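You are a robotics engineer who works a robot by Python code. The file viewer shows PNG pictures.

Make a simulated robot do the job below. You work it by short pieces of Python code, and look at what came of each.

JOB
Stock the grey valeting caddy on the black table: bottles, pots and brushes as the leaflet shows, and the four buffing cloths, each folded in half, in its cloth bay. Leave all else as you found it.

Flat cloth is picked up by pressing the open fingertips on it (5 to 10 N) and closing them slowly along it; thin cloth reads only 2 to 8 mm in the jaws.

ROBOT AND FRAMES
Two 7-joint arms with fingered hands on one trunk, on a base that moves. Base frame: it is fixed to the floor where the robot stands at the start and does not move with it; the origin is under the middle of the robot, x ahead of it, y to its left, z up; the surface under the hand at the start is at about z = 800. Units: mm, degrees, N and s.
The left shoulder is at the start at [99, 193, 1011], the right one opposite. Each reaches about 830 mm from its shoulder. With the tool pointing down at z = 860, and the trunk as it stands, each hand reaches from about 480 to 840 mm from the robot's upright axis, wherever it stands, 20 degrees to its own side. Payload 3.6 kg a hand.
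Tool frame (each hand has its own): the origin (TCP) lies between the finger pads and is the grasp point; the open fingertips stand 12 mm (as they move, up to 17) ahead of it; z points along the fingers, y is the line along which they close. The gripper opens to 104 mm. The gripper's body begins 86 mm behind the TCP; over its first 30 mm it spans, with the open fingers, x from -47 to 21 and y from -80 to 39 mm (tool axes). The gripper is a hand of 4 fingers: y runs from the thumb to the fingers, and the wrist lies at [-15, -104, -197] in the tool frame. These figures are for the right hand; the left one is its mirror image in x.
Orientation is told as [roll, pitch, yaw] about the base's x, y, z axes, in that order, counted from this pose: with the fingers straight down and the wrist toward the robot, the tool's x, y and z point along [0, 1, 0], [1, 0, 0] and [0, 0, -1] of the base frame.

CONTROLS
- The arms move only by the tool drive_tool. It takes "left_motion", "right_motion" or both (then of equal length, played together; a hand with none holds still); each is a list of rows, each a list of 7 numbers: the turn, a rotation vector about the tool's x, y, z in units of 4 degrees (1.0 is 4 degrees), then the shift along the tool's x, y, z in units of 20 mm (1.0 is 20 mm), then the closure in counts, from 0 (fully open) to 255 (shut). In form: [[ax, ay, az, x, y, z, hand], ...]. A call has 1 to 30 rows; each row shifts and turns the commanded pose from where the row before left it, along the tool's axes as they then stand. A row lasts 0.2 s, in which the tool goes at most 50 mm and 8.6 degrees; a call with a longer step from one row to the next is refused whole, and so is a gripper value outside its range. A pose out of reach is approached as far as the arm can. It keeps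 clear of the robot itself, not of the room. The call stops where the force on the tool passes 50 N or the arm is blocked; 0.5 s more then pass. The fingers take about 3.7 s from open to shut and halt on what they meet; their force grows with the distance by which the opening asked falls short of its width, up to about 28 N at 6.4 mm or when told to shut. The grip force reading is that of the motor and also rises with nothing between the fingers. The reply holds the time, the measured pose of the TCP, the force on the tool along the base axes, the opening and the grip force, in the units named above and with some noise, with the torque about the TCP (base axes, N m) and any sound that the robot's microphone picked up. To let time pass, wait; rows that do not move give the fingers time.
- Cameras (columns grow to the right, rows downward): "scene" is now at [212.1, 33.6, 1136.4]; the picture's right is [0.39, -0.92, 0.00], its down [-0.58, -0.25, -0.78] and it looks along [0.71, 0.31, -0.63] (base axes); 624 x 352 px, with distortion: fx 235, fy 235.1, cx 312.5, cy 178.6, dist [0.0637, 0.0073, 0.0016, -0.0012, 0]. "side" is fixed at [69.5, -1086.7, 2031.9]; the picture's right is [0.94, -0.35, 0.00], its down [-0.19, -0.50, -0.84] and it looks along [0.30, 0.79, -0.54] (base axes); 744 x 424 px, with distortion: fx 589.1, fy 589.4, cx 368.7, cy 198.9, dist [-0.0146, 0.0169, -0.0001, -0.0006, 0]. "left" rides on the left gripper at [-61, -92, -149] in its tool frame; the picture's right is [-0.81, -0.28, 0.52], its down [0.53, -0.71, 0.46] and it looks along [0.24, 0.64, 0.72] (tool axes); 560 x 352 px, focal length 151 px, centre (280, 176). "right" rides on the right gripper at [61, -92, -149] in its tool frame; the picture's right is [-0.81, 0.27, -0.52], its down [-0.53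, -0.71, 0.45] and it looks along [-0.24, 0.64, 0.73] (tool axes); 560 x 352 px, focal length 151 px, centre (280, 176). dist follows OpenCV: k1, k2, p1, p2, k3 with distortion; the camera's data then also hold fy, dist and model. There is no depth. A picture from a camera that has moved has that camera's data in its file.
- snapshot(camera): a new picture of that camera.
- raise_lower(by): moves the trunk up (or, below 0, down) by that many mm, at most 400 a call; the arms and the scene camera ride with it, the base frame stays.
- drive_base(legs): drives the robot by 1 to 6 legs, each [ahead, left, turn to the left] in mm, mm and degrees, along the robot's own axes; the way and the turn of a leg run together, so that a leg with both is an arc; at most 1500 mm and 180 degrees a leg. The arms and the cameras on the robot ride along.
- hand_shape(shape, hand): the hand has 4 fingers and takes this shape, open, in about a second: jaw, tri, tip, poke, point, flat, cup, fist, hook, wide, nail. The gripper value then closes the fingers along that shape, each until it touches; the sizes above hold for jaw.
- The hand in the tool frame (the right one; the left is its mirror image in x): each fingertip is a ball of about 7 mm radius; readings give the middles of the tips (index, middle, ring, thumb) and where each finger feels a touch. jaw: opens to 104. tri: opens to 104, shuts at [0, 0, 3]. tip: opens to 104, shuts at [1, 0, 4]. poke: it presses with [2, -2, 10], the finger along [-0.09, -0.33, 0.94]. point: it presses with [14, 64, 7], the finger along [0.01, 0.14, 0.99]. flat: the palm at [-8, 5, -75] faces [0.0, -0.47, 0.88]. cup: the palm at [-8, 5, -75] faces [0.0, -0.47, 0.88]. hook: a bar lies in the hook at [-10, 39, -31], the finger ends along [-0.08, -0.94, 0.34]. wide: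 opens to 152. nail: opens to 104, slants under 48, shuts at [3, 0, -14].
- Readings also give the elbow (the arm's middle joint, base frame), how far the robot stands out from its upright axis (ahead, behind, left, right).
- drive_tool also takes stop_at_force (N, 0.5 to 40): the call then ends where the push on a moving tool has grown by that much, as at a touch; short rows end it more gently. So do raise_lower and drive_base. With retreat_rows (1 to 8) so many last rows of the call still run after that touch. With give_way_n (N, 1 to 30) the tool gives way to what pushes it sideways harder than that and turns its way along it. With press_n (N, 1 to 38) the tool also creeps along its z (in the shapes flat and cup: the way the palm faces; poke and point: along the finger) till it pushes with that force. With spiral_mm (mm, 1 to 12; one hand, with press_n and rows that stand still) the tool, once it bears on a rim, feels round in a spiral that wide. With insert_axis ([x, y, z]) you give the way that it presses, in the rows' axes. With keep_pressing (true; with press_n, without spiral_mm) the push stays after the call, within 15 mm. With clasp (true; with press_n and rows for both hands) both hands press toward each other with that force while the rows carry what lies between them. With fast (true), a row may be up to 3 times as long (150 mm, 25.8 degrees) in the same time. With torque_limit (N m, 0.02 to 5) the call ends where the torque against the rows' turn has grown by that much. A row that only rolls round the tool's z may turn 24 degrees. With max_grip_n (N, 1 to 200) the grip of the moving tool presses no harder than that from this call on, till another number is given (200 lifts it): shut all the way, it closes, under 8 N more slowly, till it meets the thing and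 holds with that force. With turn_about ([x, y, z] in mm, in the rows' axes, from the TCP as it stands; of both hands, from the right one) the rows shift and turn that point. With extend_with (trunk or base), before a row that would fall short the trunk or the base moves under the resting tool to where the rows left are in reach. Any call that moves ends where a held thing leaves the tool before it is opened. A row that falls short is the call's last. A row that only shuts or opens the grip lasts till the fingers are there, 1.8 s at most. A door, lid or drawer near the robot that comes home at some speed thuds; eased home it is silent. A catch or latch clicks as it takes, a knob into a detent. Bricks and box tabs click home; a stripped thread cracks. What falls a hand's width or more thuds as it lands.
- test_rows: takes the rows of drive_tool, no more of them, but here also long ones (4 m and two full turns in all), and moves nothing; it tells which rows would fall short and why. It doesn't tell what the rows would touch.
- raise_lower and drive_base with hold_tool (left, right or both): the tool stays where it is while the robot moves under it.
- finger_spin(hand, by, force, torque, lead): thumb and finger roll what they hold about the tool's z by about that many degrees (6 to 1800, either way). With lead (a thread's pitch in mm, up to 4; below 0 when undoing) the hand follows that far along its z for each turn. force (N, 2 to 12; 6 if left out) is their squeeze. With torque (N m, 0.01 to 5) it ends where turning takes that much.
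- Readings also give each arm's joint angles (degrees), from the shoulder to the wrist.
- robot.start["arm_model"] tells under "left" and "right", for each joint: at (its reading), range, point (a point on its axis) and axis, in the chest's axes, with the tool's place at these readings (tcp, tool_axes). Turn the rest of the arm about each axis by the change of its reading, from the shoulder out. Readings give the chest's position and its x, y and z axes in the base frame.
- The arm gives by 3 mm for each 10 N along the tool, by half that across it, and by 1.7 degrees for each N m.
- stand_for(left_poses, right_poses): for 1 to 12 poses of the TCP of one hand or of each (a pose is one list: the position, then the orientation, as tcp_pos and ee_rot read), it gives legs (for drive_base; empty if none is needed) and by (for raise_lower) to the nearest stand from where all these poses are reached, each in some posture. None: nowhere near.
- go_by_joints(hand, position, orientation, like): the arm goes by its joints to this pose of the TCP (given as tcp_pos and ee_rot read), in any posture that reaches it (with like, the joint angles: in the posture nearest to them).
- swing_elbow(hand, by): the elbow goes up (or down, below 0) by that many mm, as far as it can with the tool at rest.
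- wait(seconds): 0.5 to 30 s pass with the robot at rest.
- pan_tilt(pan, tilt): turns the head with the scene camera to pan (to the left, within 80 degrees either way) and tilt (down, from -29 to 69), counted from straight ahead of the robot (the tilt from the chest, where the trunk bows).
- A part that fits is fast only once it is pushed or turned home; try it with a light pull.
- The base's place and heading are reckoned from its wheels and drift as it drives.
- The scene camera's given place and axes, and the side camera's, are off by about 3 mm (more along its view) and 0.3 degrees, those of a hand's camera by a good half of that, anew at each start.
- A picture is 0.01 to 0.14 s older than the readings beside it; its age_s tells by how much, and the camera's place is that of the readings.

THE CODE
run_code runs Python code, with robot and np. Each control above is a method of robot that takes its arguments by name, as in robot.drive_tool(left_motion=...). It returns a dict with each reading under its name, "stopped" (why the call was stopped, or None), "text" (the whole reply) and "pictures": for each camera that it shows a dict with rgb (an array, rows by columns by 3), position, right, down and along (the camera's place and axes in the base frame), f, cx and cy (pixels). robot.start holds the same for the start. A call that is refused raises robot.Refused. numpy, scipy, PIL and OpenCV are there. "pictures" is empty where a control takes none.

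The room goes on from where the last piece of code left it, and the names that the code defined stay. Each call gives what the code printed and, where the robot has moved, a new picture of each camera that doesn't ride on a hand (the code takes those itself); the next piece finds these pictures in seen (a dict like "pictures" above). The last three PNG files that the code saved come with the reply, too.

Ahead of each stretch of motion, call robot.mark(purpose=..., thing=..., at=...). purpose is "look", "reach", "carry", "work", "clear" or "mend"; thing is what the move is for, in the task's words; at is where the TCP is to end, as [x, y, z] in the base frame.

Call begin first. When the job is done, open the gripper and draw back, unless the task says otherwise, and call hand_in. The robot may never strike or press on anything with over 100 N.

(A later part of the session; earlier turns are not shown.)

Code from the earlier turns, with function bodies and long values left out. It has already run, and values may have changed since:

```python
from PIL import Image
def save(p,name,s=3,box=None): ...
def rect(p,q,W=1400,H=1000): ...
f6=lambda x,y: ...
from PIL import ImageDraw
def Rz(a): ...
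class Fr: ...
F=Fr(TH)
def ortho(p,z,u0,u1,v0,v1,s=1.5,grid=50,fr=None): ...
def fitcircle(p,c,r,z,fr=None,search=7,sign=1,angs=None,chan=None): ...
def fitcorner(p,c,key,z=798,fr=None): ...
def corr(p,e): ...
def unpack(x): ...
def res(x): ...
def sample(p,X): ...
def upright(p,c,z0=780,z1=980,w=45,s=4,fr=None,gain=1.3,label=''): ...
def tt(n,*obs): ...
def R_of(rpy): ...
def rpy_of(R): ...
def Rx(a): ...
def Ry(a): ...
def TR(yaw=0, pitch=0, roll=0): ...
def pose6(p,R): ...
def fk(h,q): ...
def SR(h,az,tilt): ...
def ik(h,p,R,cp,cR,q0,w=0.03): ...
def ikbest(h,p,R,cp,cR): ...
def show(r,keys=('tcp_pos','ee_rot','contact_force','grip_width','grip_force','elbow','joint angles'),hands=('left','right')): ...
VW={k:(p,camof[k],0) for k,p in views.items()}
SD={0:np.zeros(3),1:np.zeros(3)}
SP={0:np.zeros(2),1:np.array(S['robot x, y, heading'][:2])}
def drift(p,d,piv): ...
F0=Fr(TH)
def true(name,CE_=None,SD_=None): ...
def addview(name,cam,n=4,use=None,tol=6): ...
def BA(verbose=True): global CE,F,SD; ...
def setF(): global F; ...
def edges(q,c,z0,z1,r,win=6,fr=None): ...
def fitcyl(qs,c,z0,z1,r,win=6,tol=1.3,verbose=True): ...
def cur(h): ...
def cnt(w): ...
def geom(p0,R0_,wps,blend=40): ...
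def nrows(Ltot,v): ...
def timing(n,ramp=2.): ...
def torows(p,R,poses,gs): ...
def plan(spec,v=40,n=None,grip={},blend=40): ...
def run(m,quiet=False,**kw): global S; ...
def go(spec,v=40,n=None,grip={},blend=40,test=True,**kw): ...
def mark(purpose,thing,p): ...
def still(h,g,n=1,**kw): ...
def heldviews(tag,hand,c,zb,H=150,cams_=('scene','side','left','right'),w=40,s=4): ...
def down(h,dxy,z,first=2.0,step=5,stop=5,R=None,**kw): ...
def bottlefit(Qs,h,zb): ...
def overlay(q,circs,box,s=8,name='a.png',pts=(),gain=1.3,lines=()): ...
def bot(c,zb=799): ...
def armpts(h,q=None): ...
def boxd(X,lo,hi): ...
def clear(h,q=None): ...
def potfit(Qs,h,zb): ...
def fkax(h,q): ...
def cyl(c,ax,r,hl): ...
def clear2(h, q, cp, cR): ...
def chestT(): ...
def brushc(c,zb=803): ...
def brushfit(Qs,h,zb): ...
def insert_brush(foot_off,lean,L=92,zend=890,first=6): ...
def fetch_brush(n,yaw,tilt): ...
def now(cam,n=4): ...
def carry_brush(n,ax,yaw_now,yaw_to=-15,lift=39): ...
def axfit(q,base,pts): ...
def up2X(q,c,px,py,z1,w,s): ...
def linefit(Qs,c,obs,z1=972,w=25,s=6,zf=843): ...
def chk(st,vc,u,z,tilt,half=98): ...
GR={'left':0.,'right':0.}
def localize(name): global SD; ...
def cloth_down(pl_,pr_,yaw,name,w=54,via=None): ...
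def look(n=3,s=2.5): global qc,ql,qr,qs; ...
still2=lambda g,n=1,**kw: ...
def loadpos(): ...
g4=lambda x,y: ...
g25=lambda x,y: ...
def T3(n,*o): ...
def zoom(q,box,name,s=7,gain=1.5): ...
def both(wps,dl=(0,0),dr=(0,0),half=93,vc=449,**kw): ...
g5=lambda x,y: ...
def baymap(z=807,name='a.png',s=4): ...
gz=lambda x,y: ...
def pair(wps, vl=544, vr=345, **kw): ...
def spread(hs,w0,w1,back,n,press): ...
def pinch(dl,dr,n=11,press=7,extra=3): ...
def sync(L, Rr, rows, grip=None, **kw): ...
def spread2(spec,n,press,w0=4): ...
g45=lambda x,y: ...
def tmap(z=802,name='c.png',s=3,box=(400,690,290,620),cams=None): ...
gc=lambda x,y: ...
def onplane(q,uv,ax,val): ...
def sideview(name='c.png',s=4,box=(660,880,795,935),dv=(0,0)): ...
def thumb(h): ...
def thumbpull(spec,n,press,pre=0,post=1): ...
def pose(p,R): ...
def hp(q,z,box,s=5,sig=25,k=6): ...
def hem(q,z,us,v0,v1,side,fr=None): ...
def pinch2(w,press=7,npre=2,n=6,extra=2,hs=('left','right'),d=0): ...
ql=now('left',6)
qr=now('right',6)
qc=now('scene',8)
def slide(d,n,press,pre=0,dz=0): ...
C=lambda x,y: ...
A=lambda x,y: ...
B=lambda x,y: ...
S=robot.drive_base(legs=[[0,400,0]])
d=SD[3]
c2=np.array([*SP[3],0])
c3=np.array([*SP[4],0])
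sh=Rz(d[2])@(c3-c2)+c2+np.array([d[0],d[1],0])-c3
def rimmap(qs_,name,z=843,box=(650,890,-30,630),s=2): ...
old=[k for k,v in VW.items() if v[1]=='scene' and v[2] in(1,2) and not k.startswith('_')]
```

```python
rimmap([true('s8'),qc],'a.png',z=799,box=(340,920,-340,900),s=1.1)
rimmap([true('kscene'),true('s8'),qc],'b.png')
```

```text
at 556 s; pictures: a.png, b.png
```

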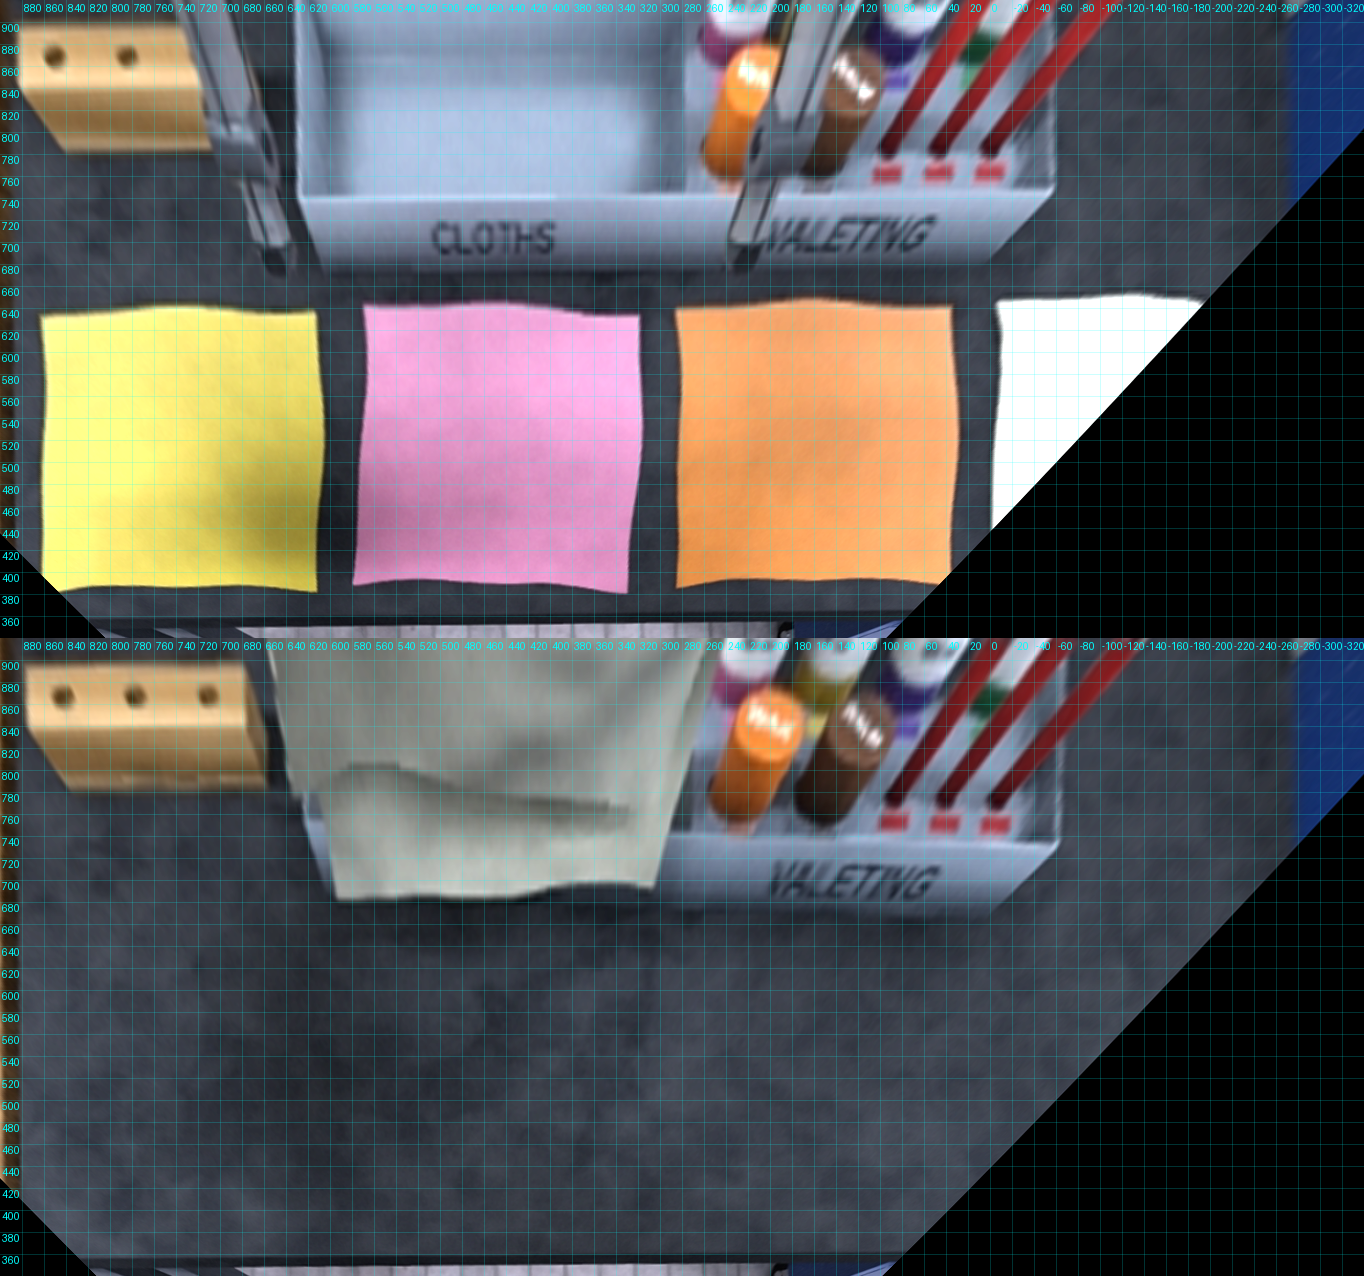

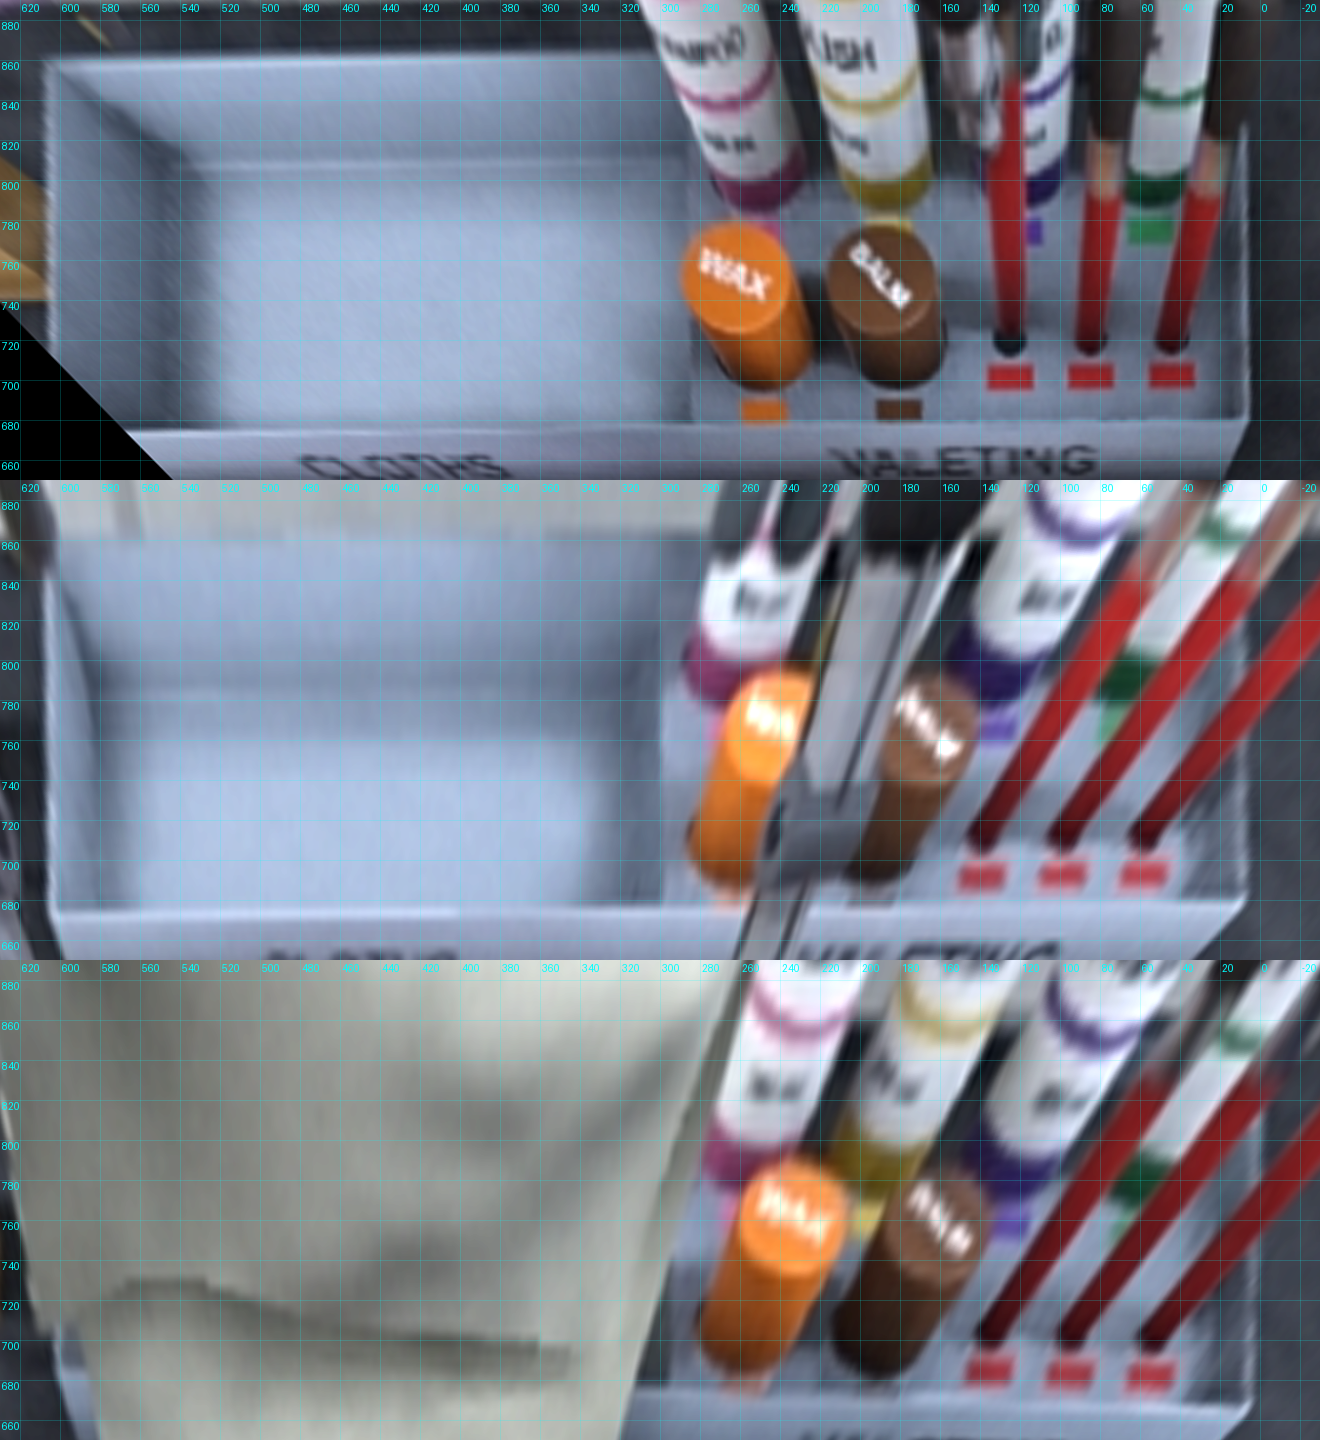

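```python
mark('work','white buffing cloth',(764,538,935))
sync([((700,539,1007),5),((724,538,990),5),((732,538,972),5),((764,538,935),4)],
     [((696,353,990),5),((717,352,970),5),((723,352,951),5),((742,352,935),4)],[5,3,3,5])
look(4);baymap(820,'c.png',3)
```

```text
t 559.2 stopped: None
  left T [763.8 537.8 935.3] rpy [ 0.1 -4.4 -0.1] F [-0.9 -0.3  0.3] w 7.5 g 28.0 elb [ 410.  707. 1053.] q [133.  16. -78.  54.  60. -72.  40.]
  right T [741.6 352.8 935.2] rpy [ 0.  -4.   0.2] F [-0.2 -0.3 -0.7] w 0.0 g 27.8 elb [ 396.  170. 1061.] q [ 135.   23.  -83.   65. -115.   72. -136.]
    left joints allow a turn about the tool's z of : [50.0, -40.0]
    right joints allow a turn about the tool's z of : [60.0, -20.0]
at 560 s; pictures: scene, side, a.png, b.png, c.png
```

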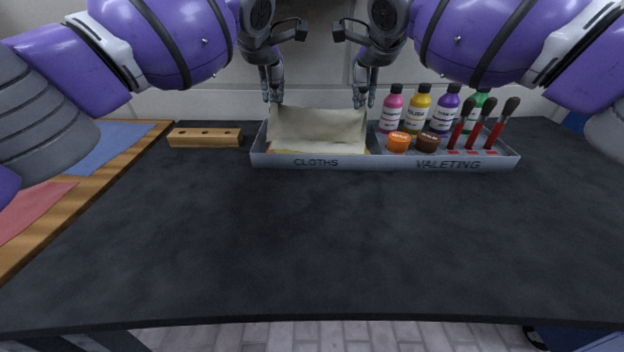

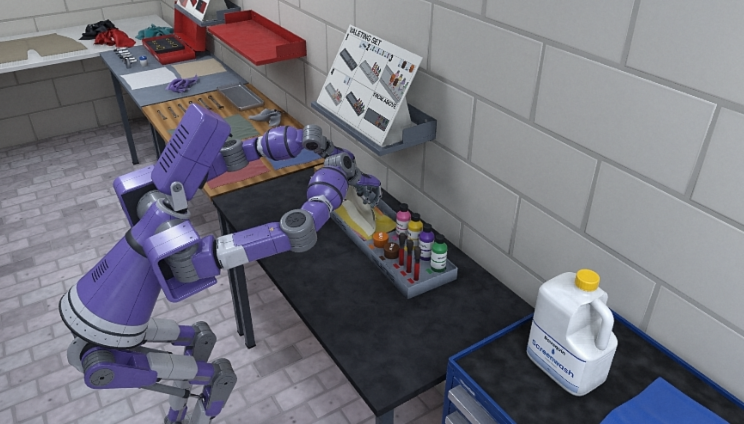

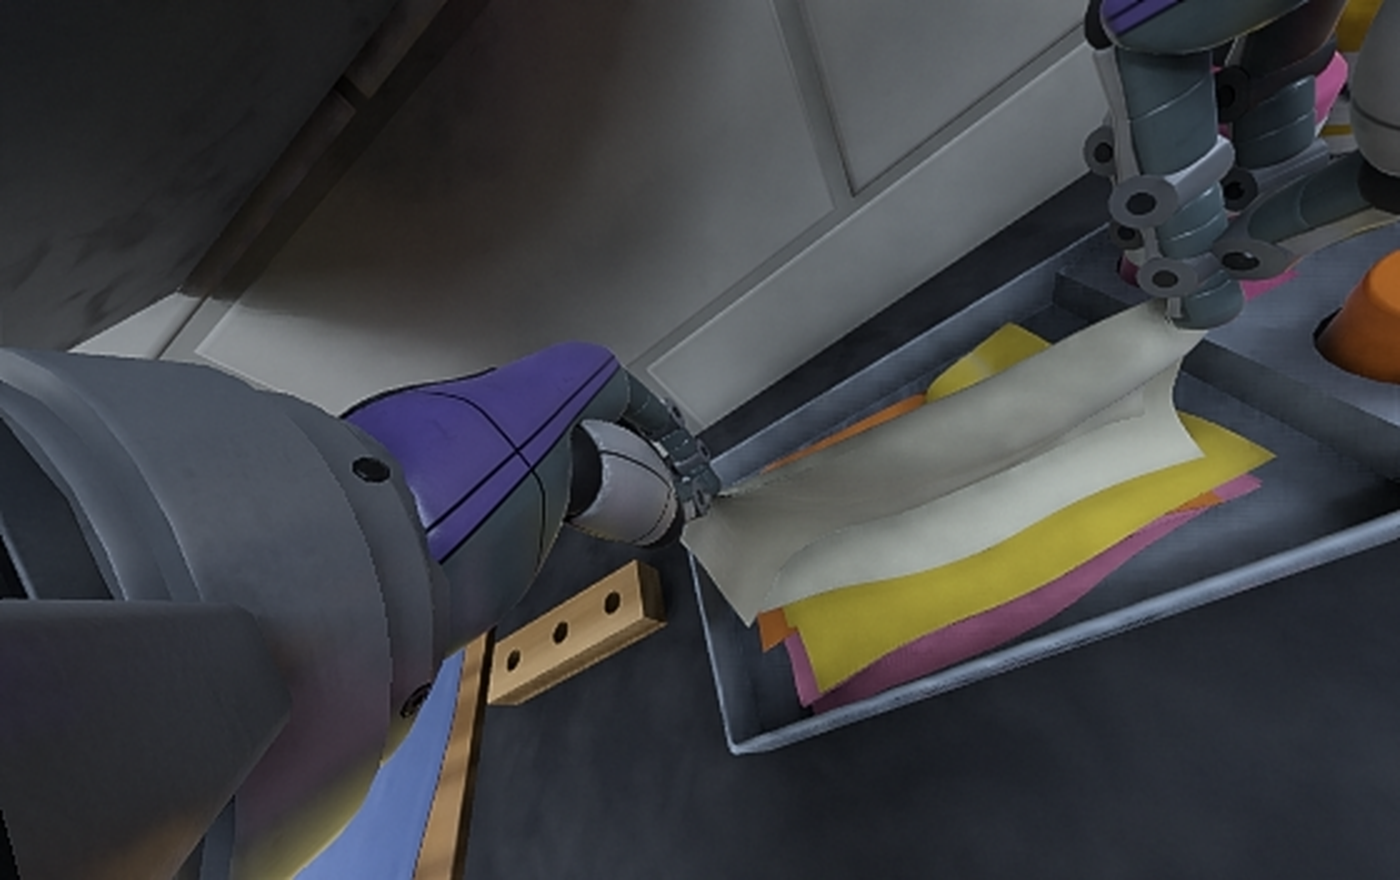

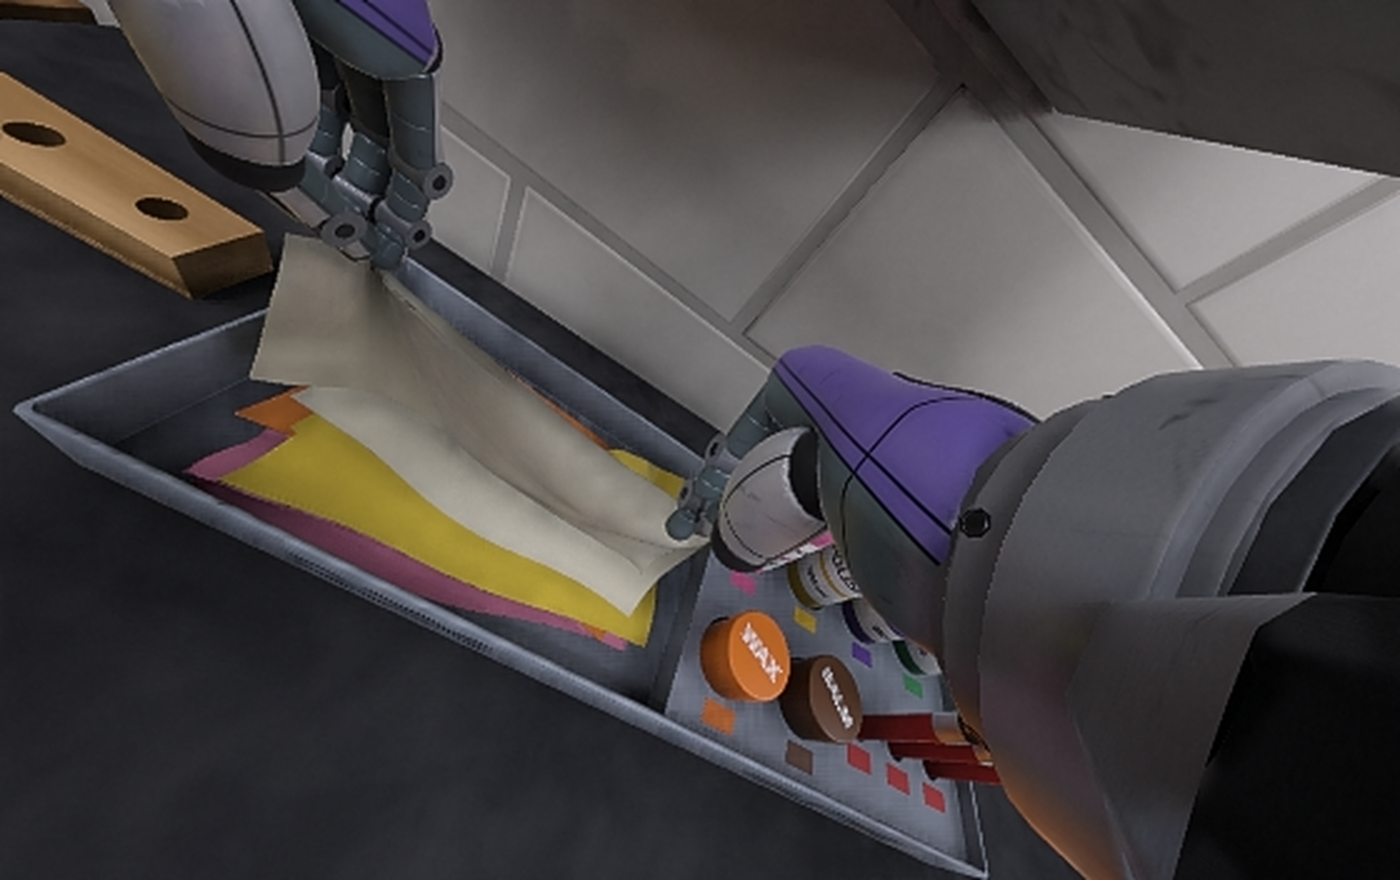

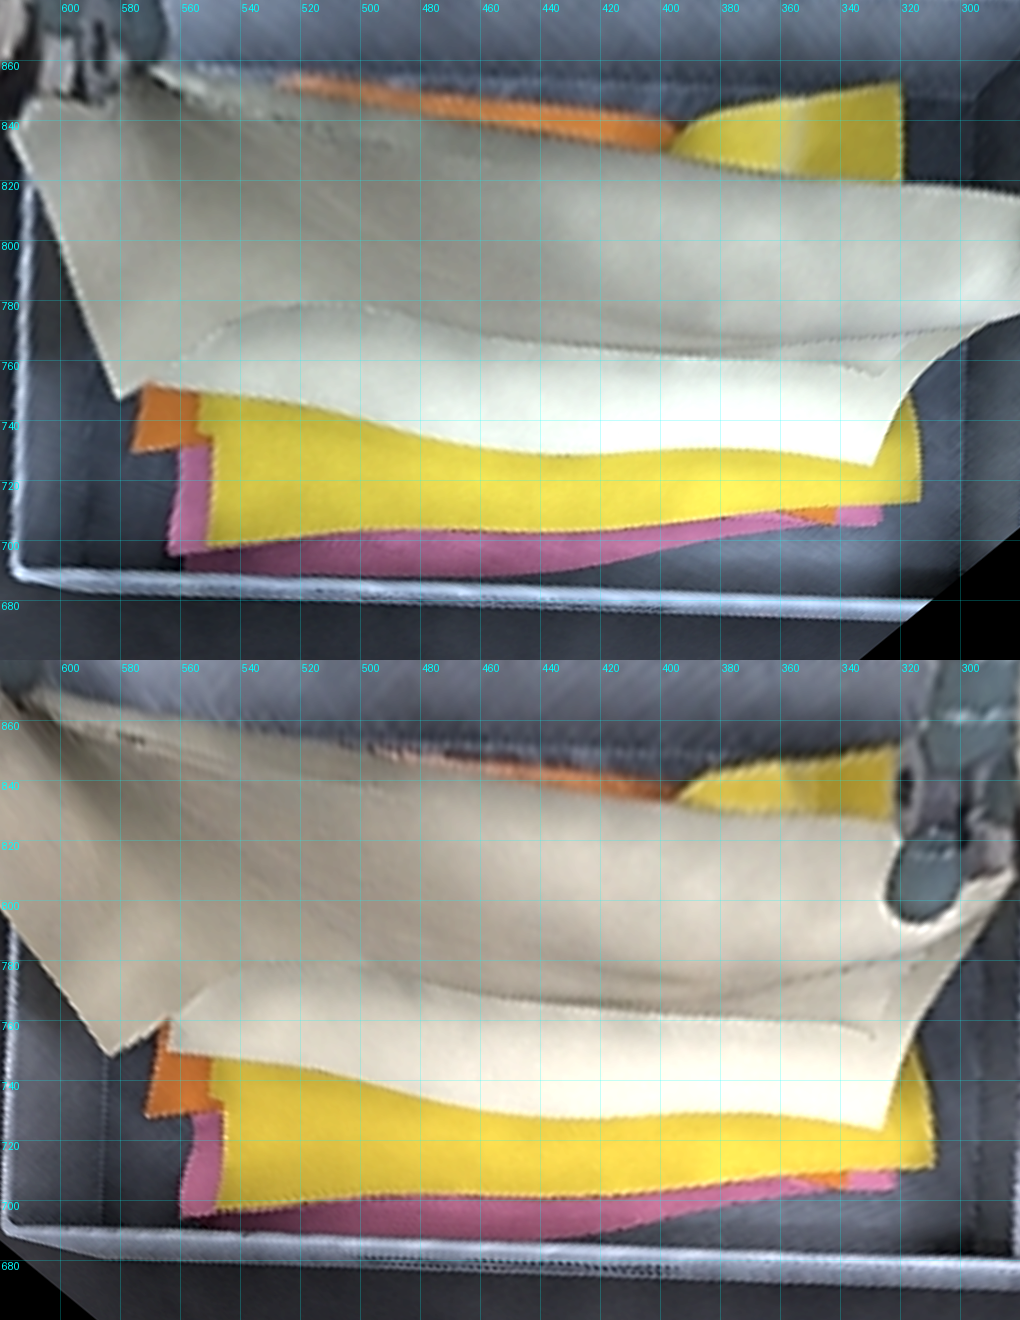

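```python
look(6)
zoom(ql,(280,190,400,300),'a.png',10,2.0);zoom(qr,(60,120,200,230),'b.png',10,2.0);zoom(qc,(245,90,395,175),'c.png',9,1.8)
```

```text
at 560 s; pictures: a.png, b.png, c.png
```

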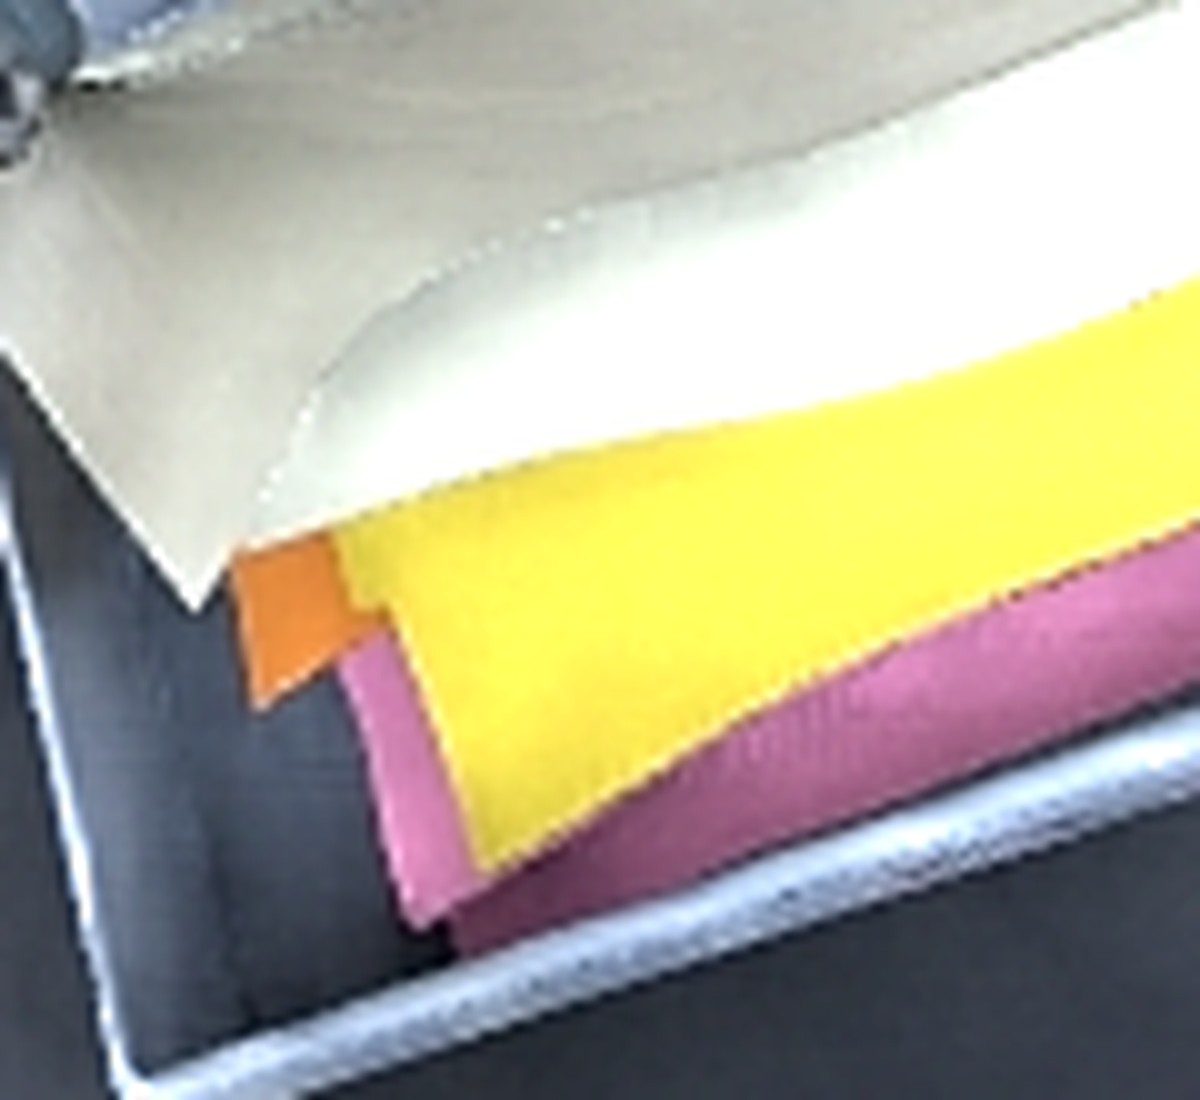

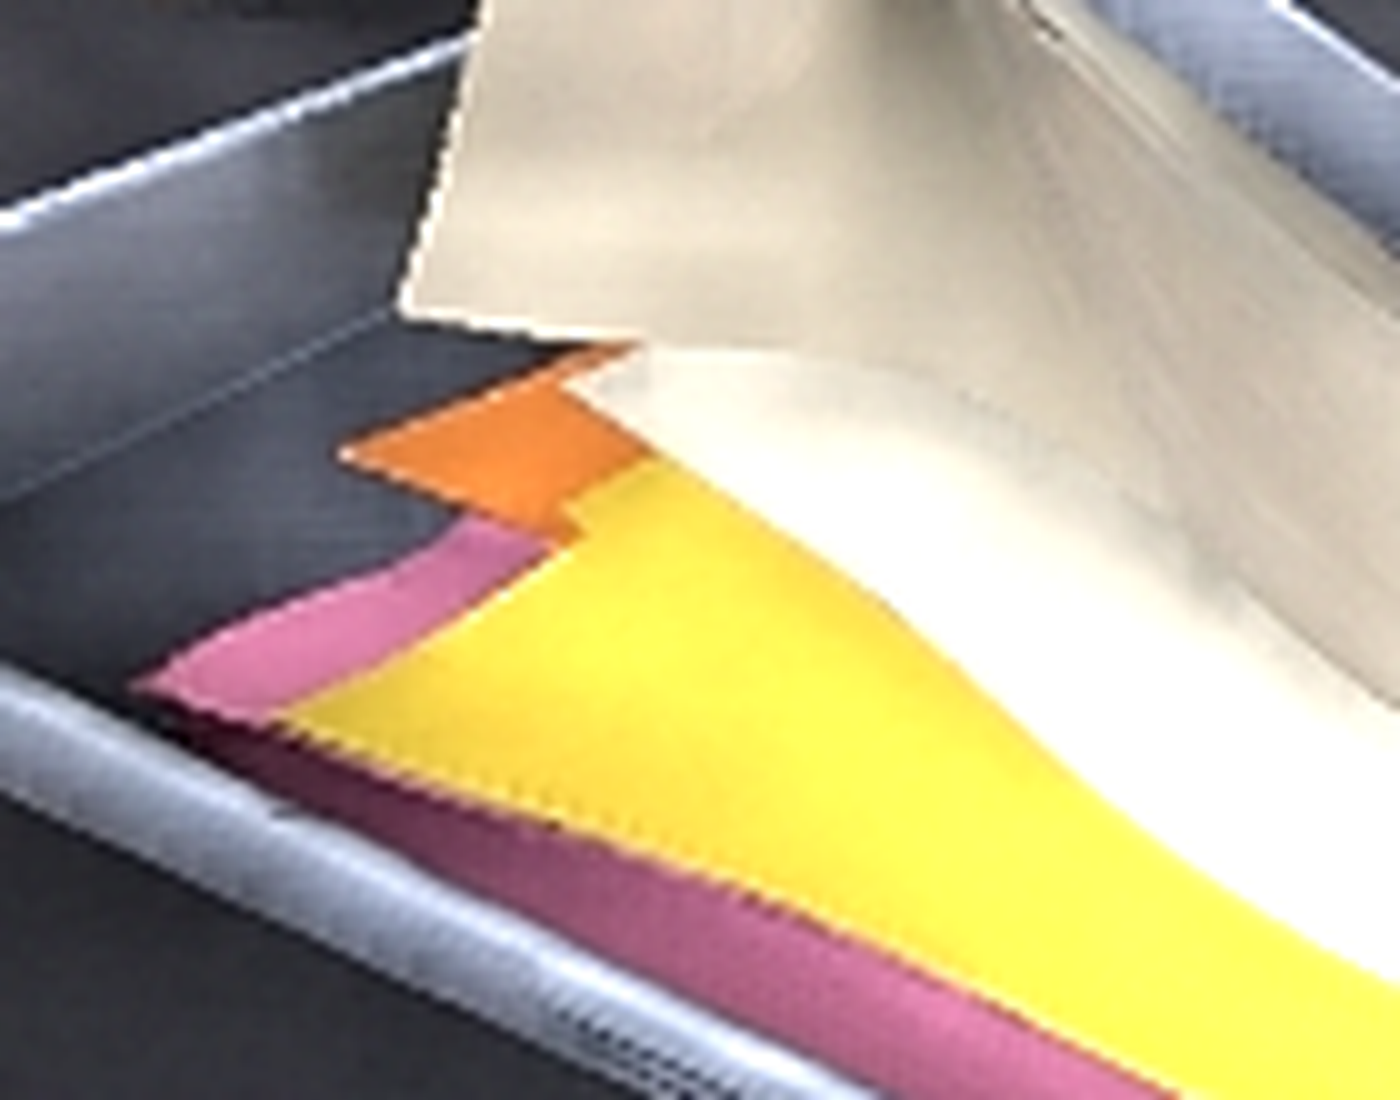

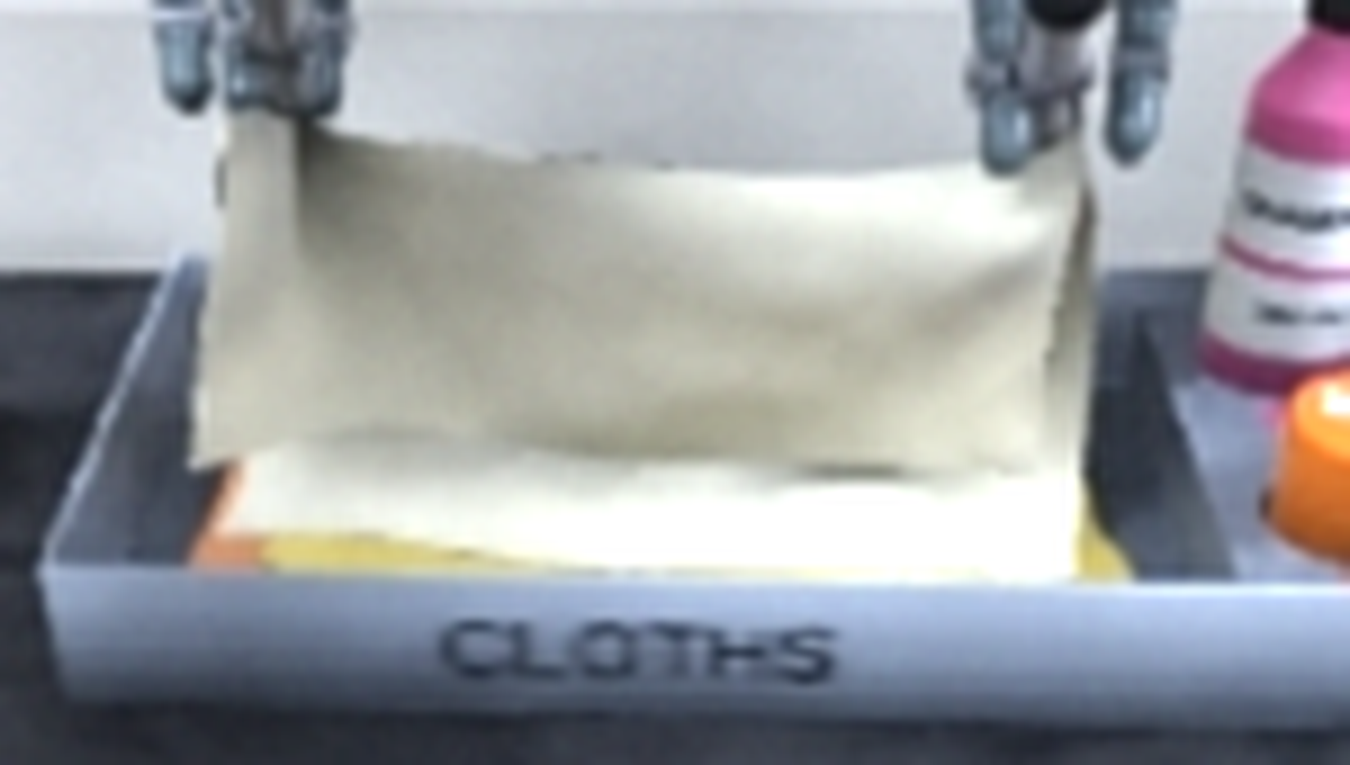

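```python
A=lambda x,y:(ql,(280+x/10-.5,190+y/10-.5));B=lambda x,y:(qr,(60+x/10-.5,120+y/10-.5));C=lambda x,y:(qc,(245+x/9-.5,90+y/9-.5))
T3('W nearL',A(196,613),B(398,315),C(192,470))
T3('W farL',B(558,385),C(215,535))
T3('Y topL',A(482,876),B(265,720))
T3('Y botL',A(358,612),B(562,508))
T3('O L',A(255,712),B(338,455))
T3('P topL',A(415,930),B(130,688))
a=lambda x,y:(ql,(x/2.5-.5,y/2.5-.5));b=lambda x,y:(qr,(x/2.5-.5,y/2.5-.5))
T3('W farR',a(1204,455),b(630,617))
T3('W nearR',a(1145,413),b(642,570),C(1040,470))
T3('Y topR',a(1276,456),b(645,647))
zoom(ql,(420,130,520,215),'a.png',12,1.6);zoom(qr,(210,195,300,270),'b.png',12,1.6)
```

```text
W nearL [739.6 571.7 839.8] [array([ 0.5, -0.2]), array([-0.7, -0.6]), array([0. , 0.1])]
W farL [753.7 570.7 810.1] [array([-0.2, -0.2]), array([0.1, 0.1])]
Y topL [699.1 554.5 808.3] [array([0. , 0.1]), array([ 0.1, -0.1])]
Y botL [740.4 558.8 803.7] [array([-0. , -0.1]), array([-0.1,  0. ])]
O L [734.7 584.4 798.7] [array([-0. , -0.1]), array([-0.2,  0.1])]
P topL [696.7 568.4 805. ] [array([-0., -0.]), array([-0.,  0.])]
W farR [728.9 320.6 805.3] [array([0.1, 0.1]), array([ 0.1, -0.1])]
W nearR [750.6 333.5 832.9] [array([ 0.1, -0.3]), array([0. , 0.2]), array([-0.2,  0.1])]
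Y topR [717.1 300.  799.1] [array([0. , 0.1]), array([ 0., -0.])]
at 560 s; pictures: a.png, b.png
```

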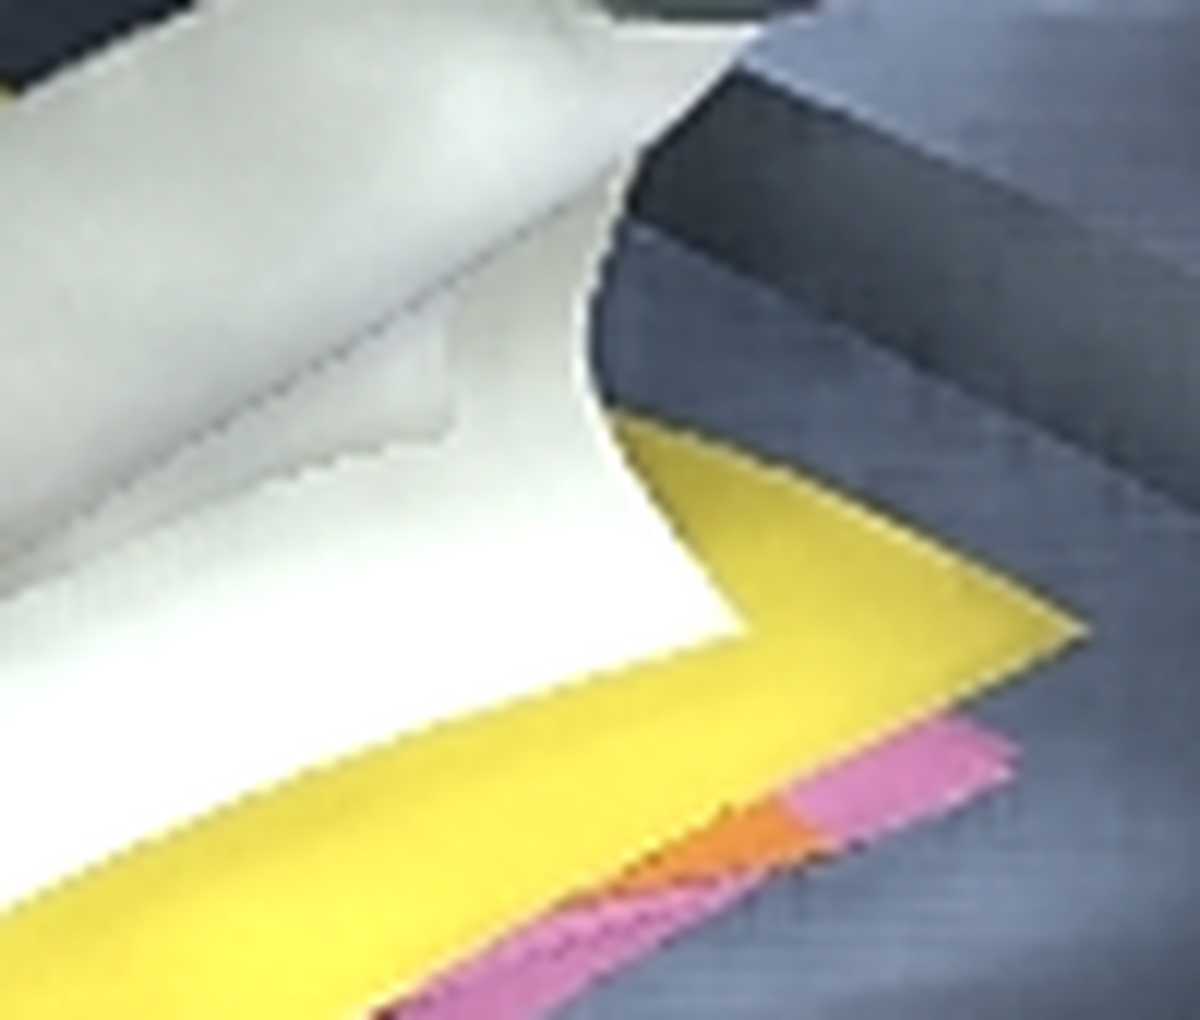

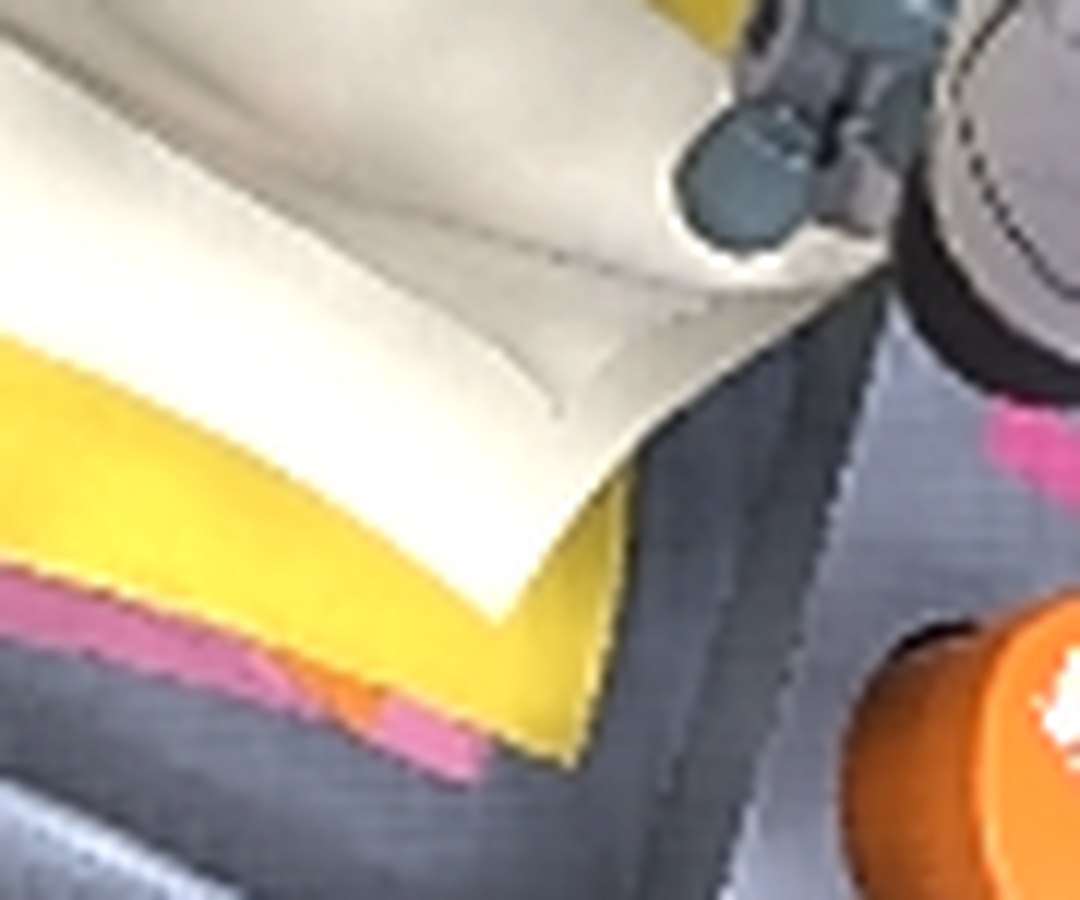

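```python
def rows_for(L,Rr,rows,grip=None):
    from scipy.interpolate import PchipInterpolator as PI
    m={};t=np.concatenate([[0],np.cumsum(rows)]);tt=np.arange(1,t[-1]+1)
    for h,W in(('left',L),('right',Rr)):
        p,R=cur(h);t0=-np.degrees(np.arcsin(np.clip(-R[0,2],-1,1)))
        A=np.array([[*p,t0]]+[[*w[0],w[1]] for w in W],float)
        A=np.vstack([A[0],A,A[-1]]);Q=PI(np.concatenate([[-1],t,[t[-1]+1]]),A)(tt)
        m[h+'_motion']=torows(p,R,[(q[:3],TR(0,-q[3])) for q in Q],[GR[h]]*len(tt))
    return m
L=[((735,538,1000),5),((670,539,1008),3),((510,540,1000),0),((484,540,979),0),((492,540,961),0),((522,540,924),0),((502,540,912),0)]
Rr=[((728,353,985),5),((665,353,992),3),((505,354,982),0),((477,354,959),0),((483,354,940),0),((502,354,924),0),((478,354,914),0)]
print(robot.test_rows(**rows_for(L,Rr,[4,3,6,3,2,4,3]))['text'][:600])
save(true('pl'),'a.png',2.4)
r=robot.snapshot(camera='side');save(r['pictures']['side'],'b.png',8,(300,20,440,160))
```

```text
every row is in reach
left fingertips at the last pose, as now bent (base frame): [[398.0, 624.0, 911.0], [393.0, 642.0, 911.0], [389.0, 657.0, 913.0], [392.0, 630.0, 916.0]]
right fingertips at the last pose, as now bent (base frame): [[385.0, 445.0, 915.0], [409.0, 433.0, 910.0], [402.0, 415.0, 914.0], [401.0, 439.0, 918.0]]
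at 560 s; pictures: scene, side, a.png, b.png
```

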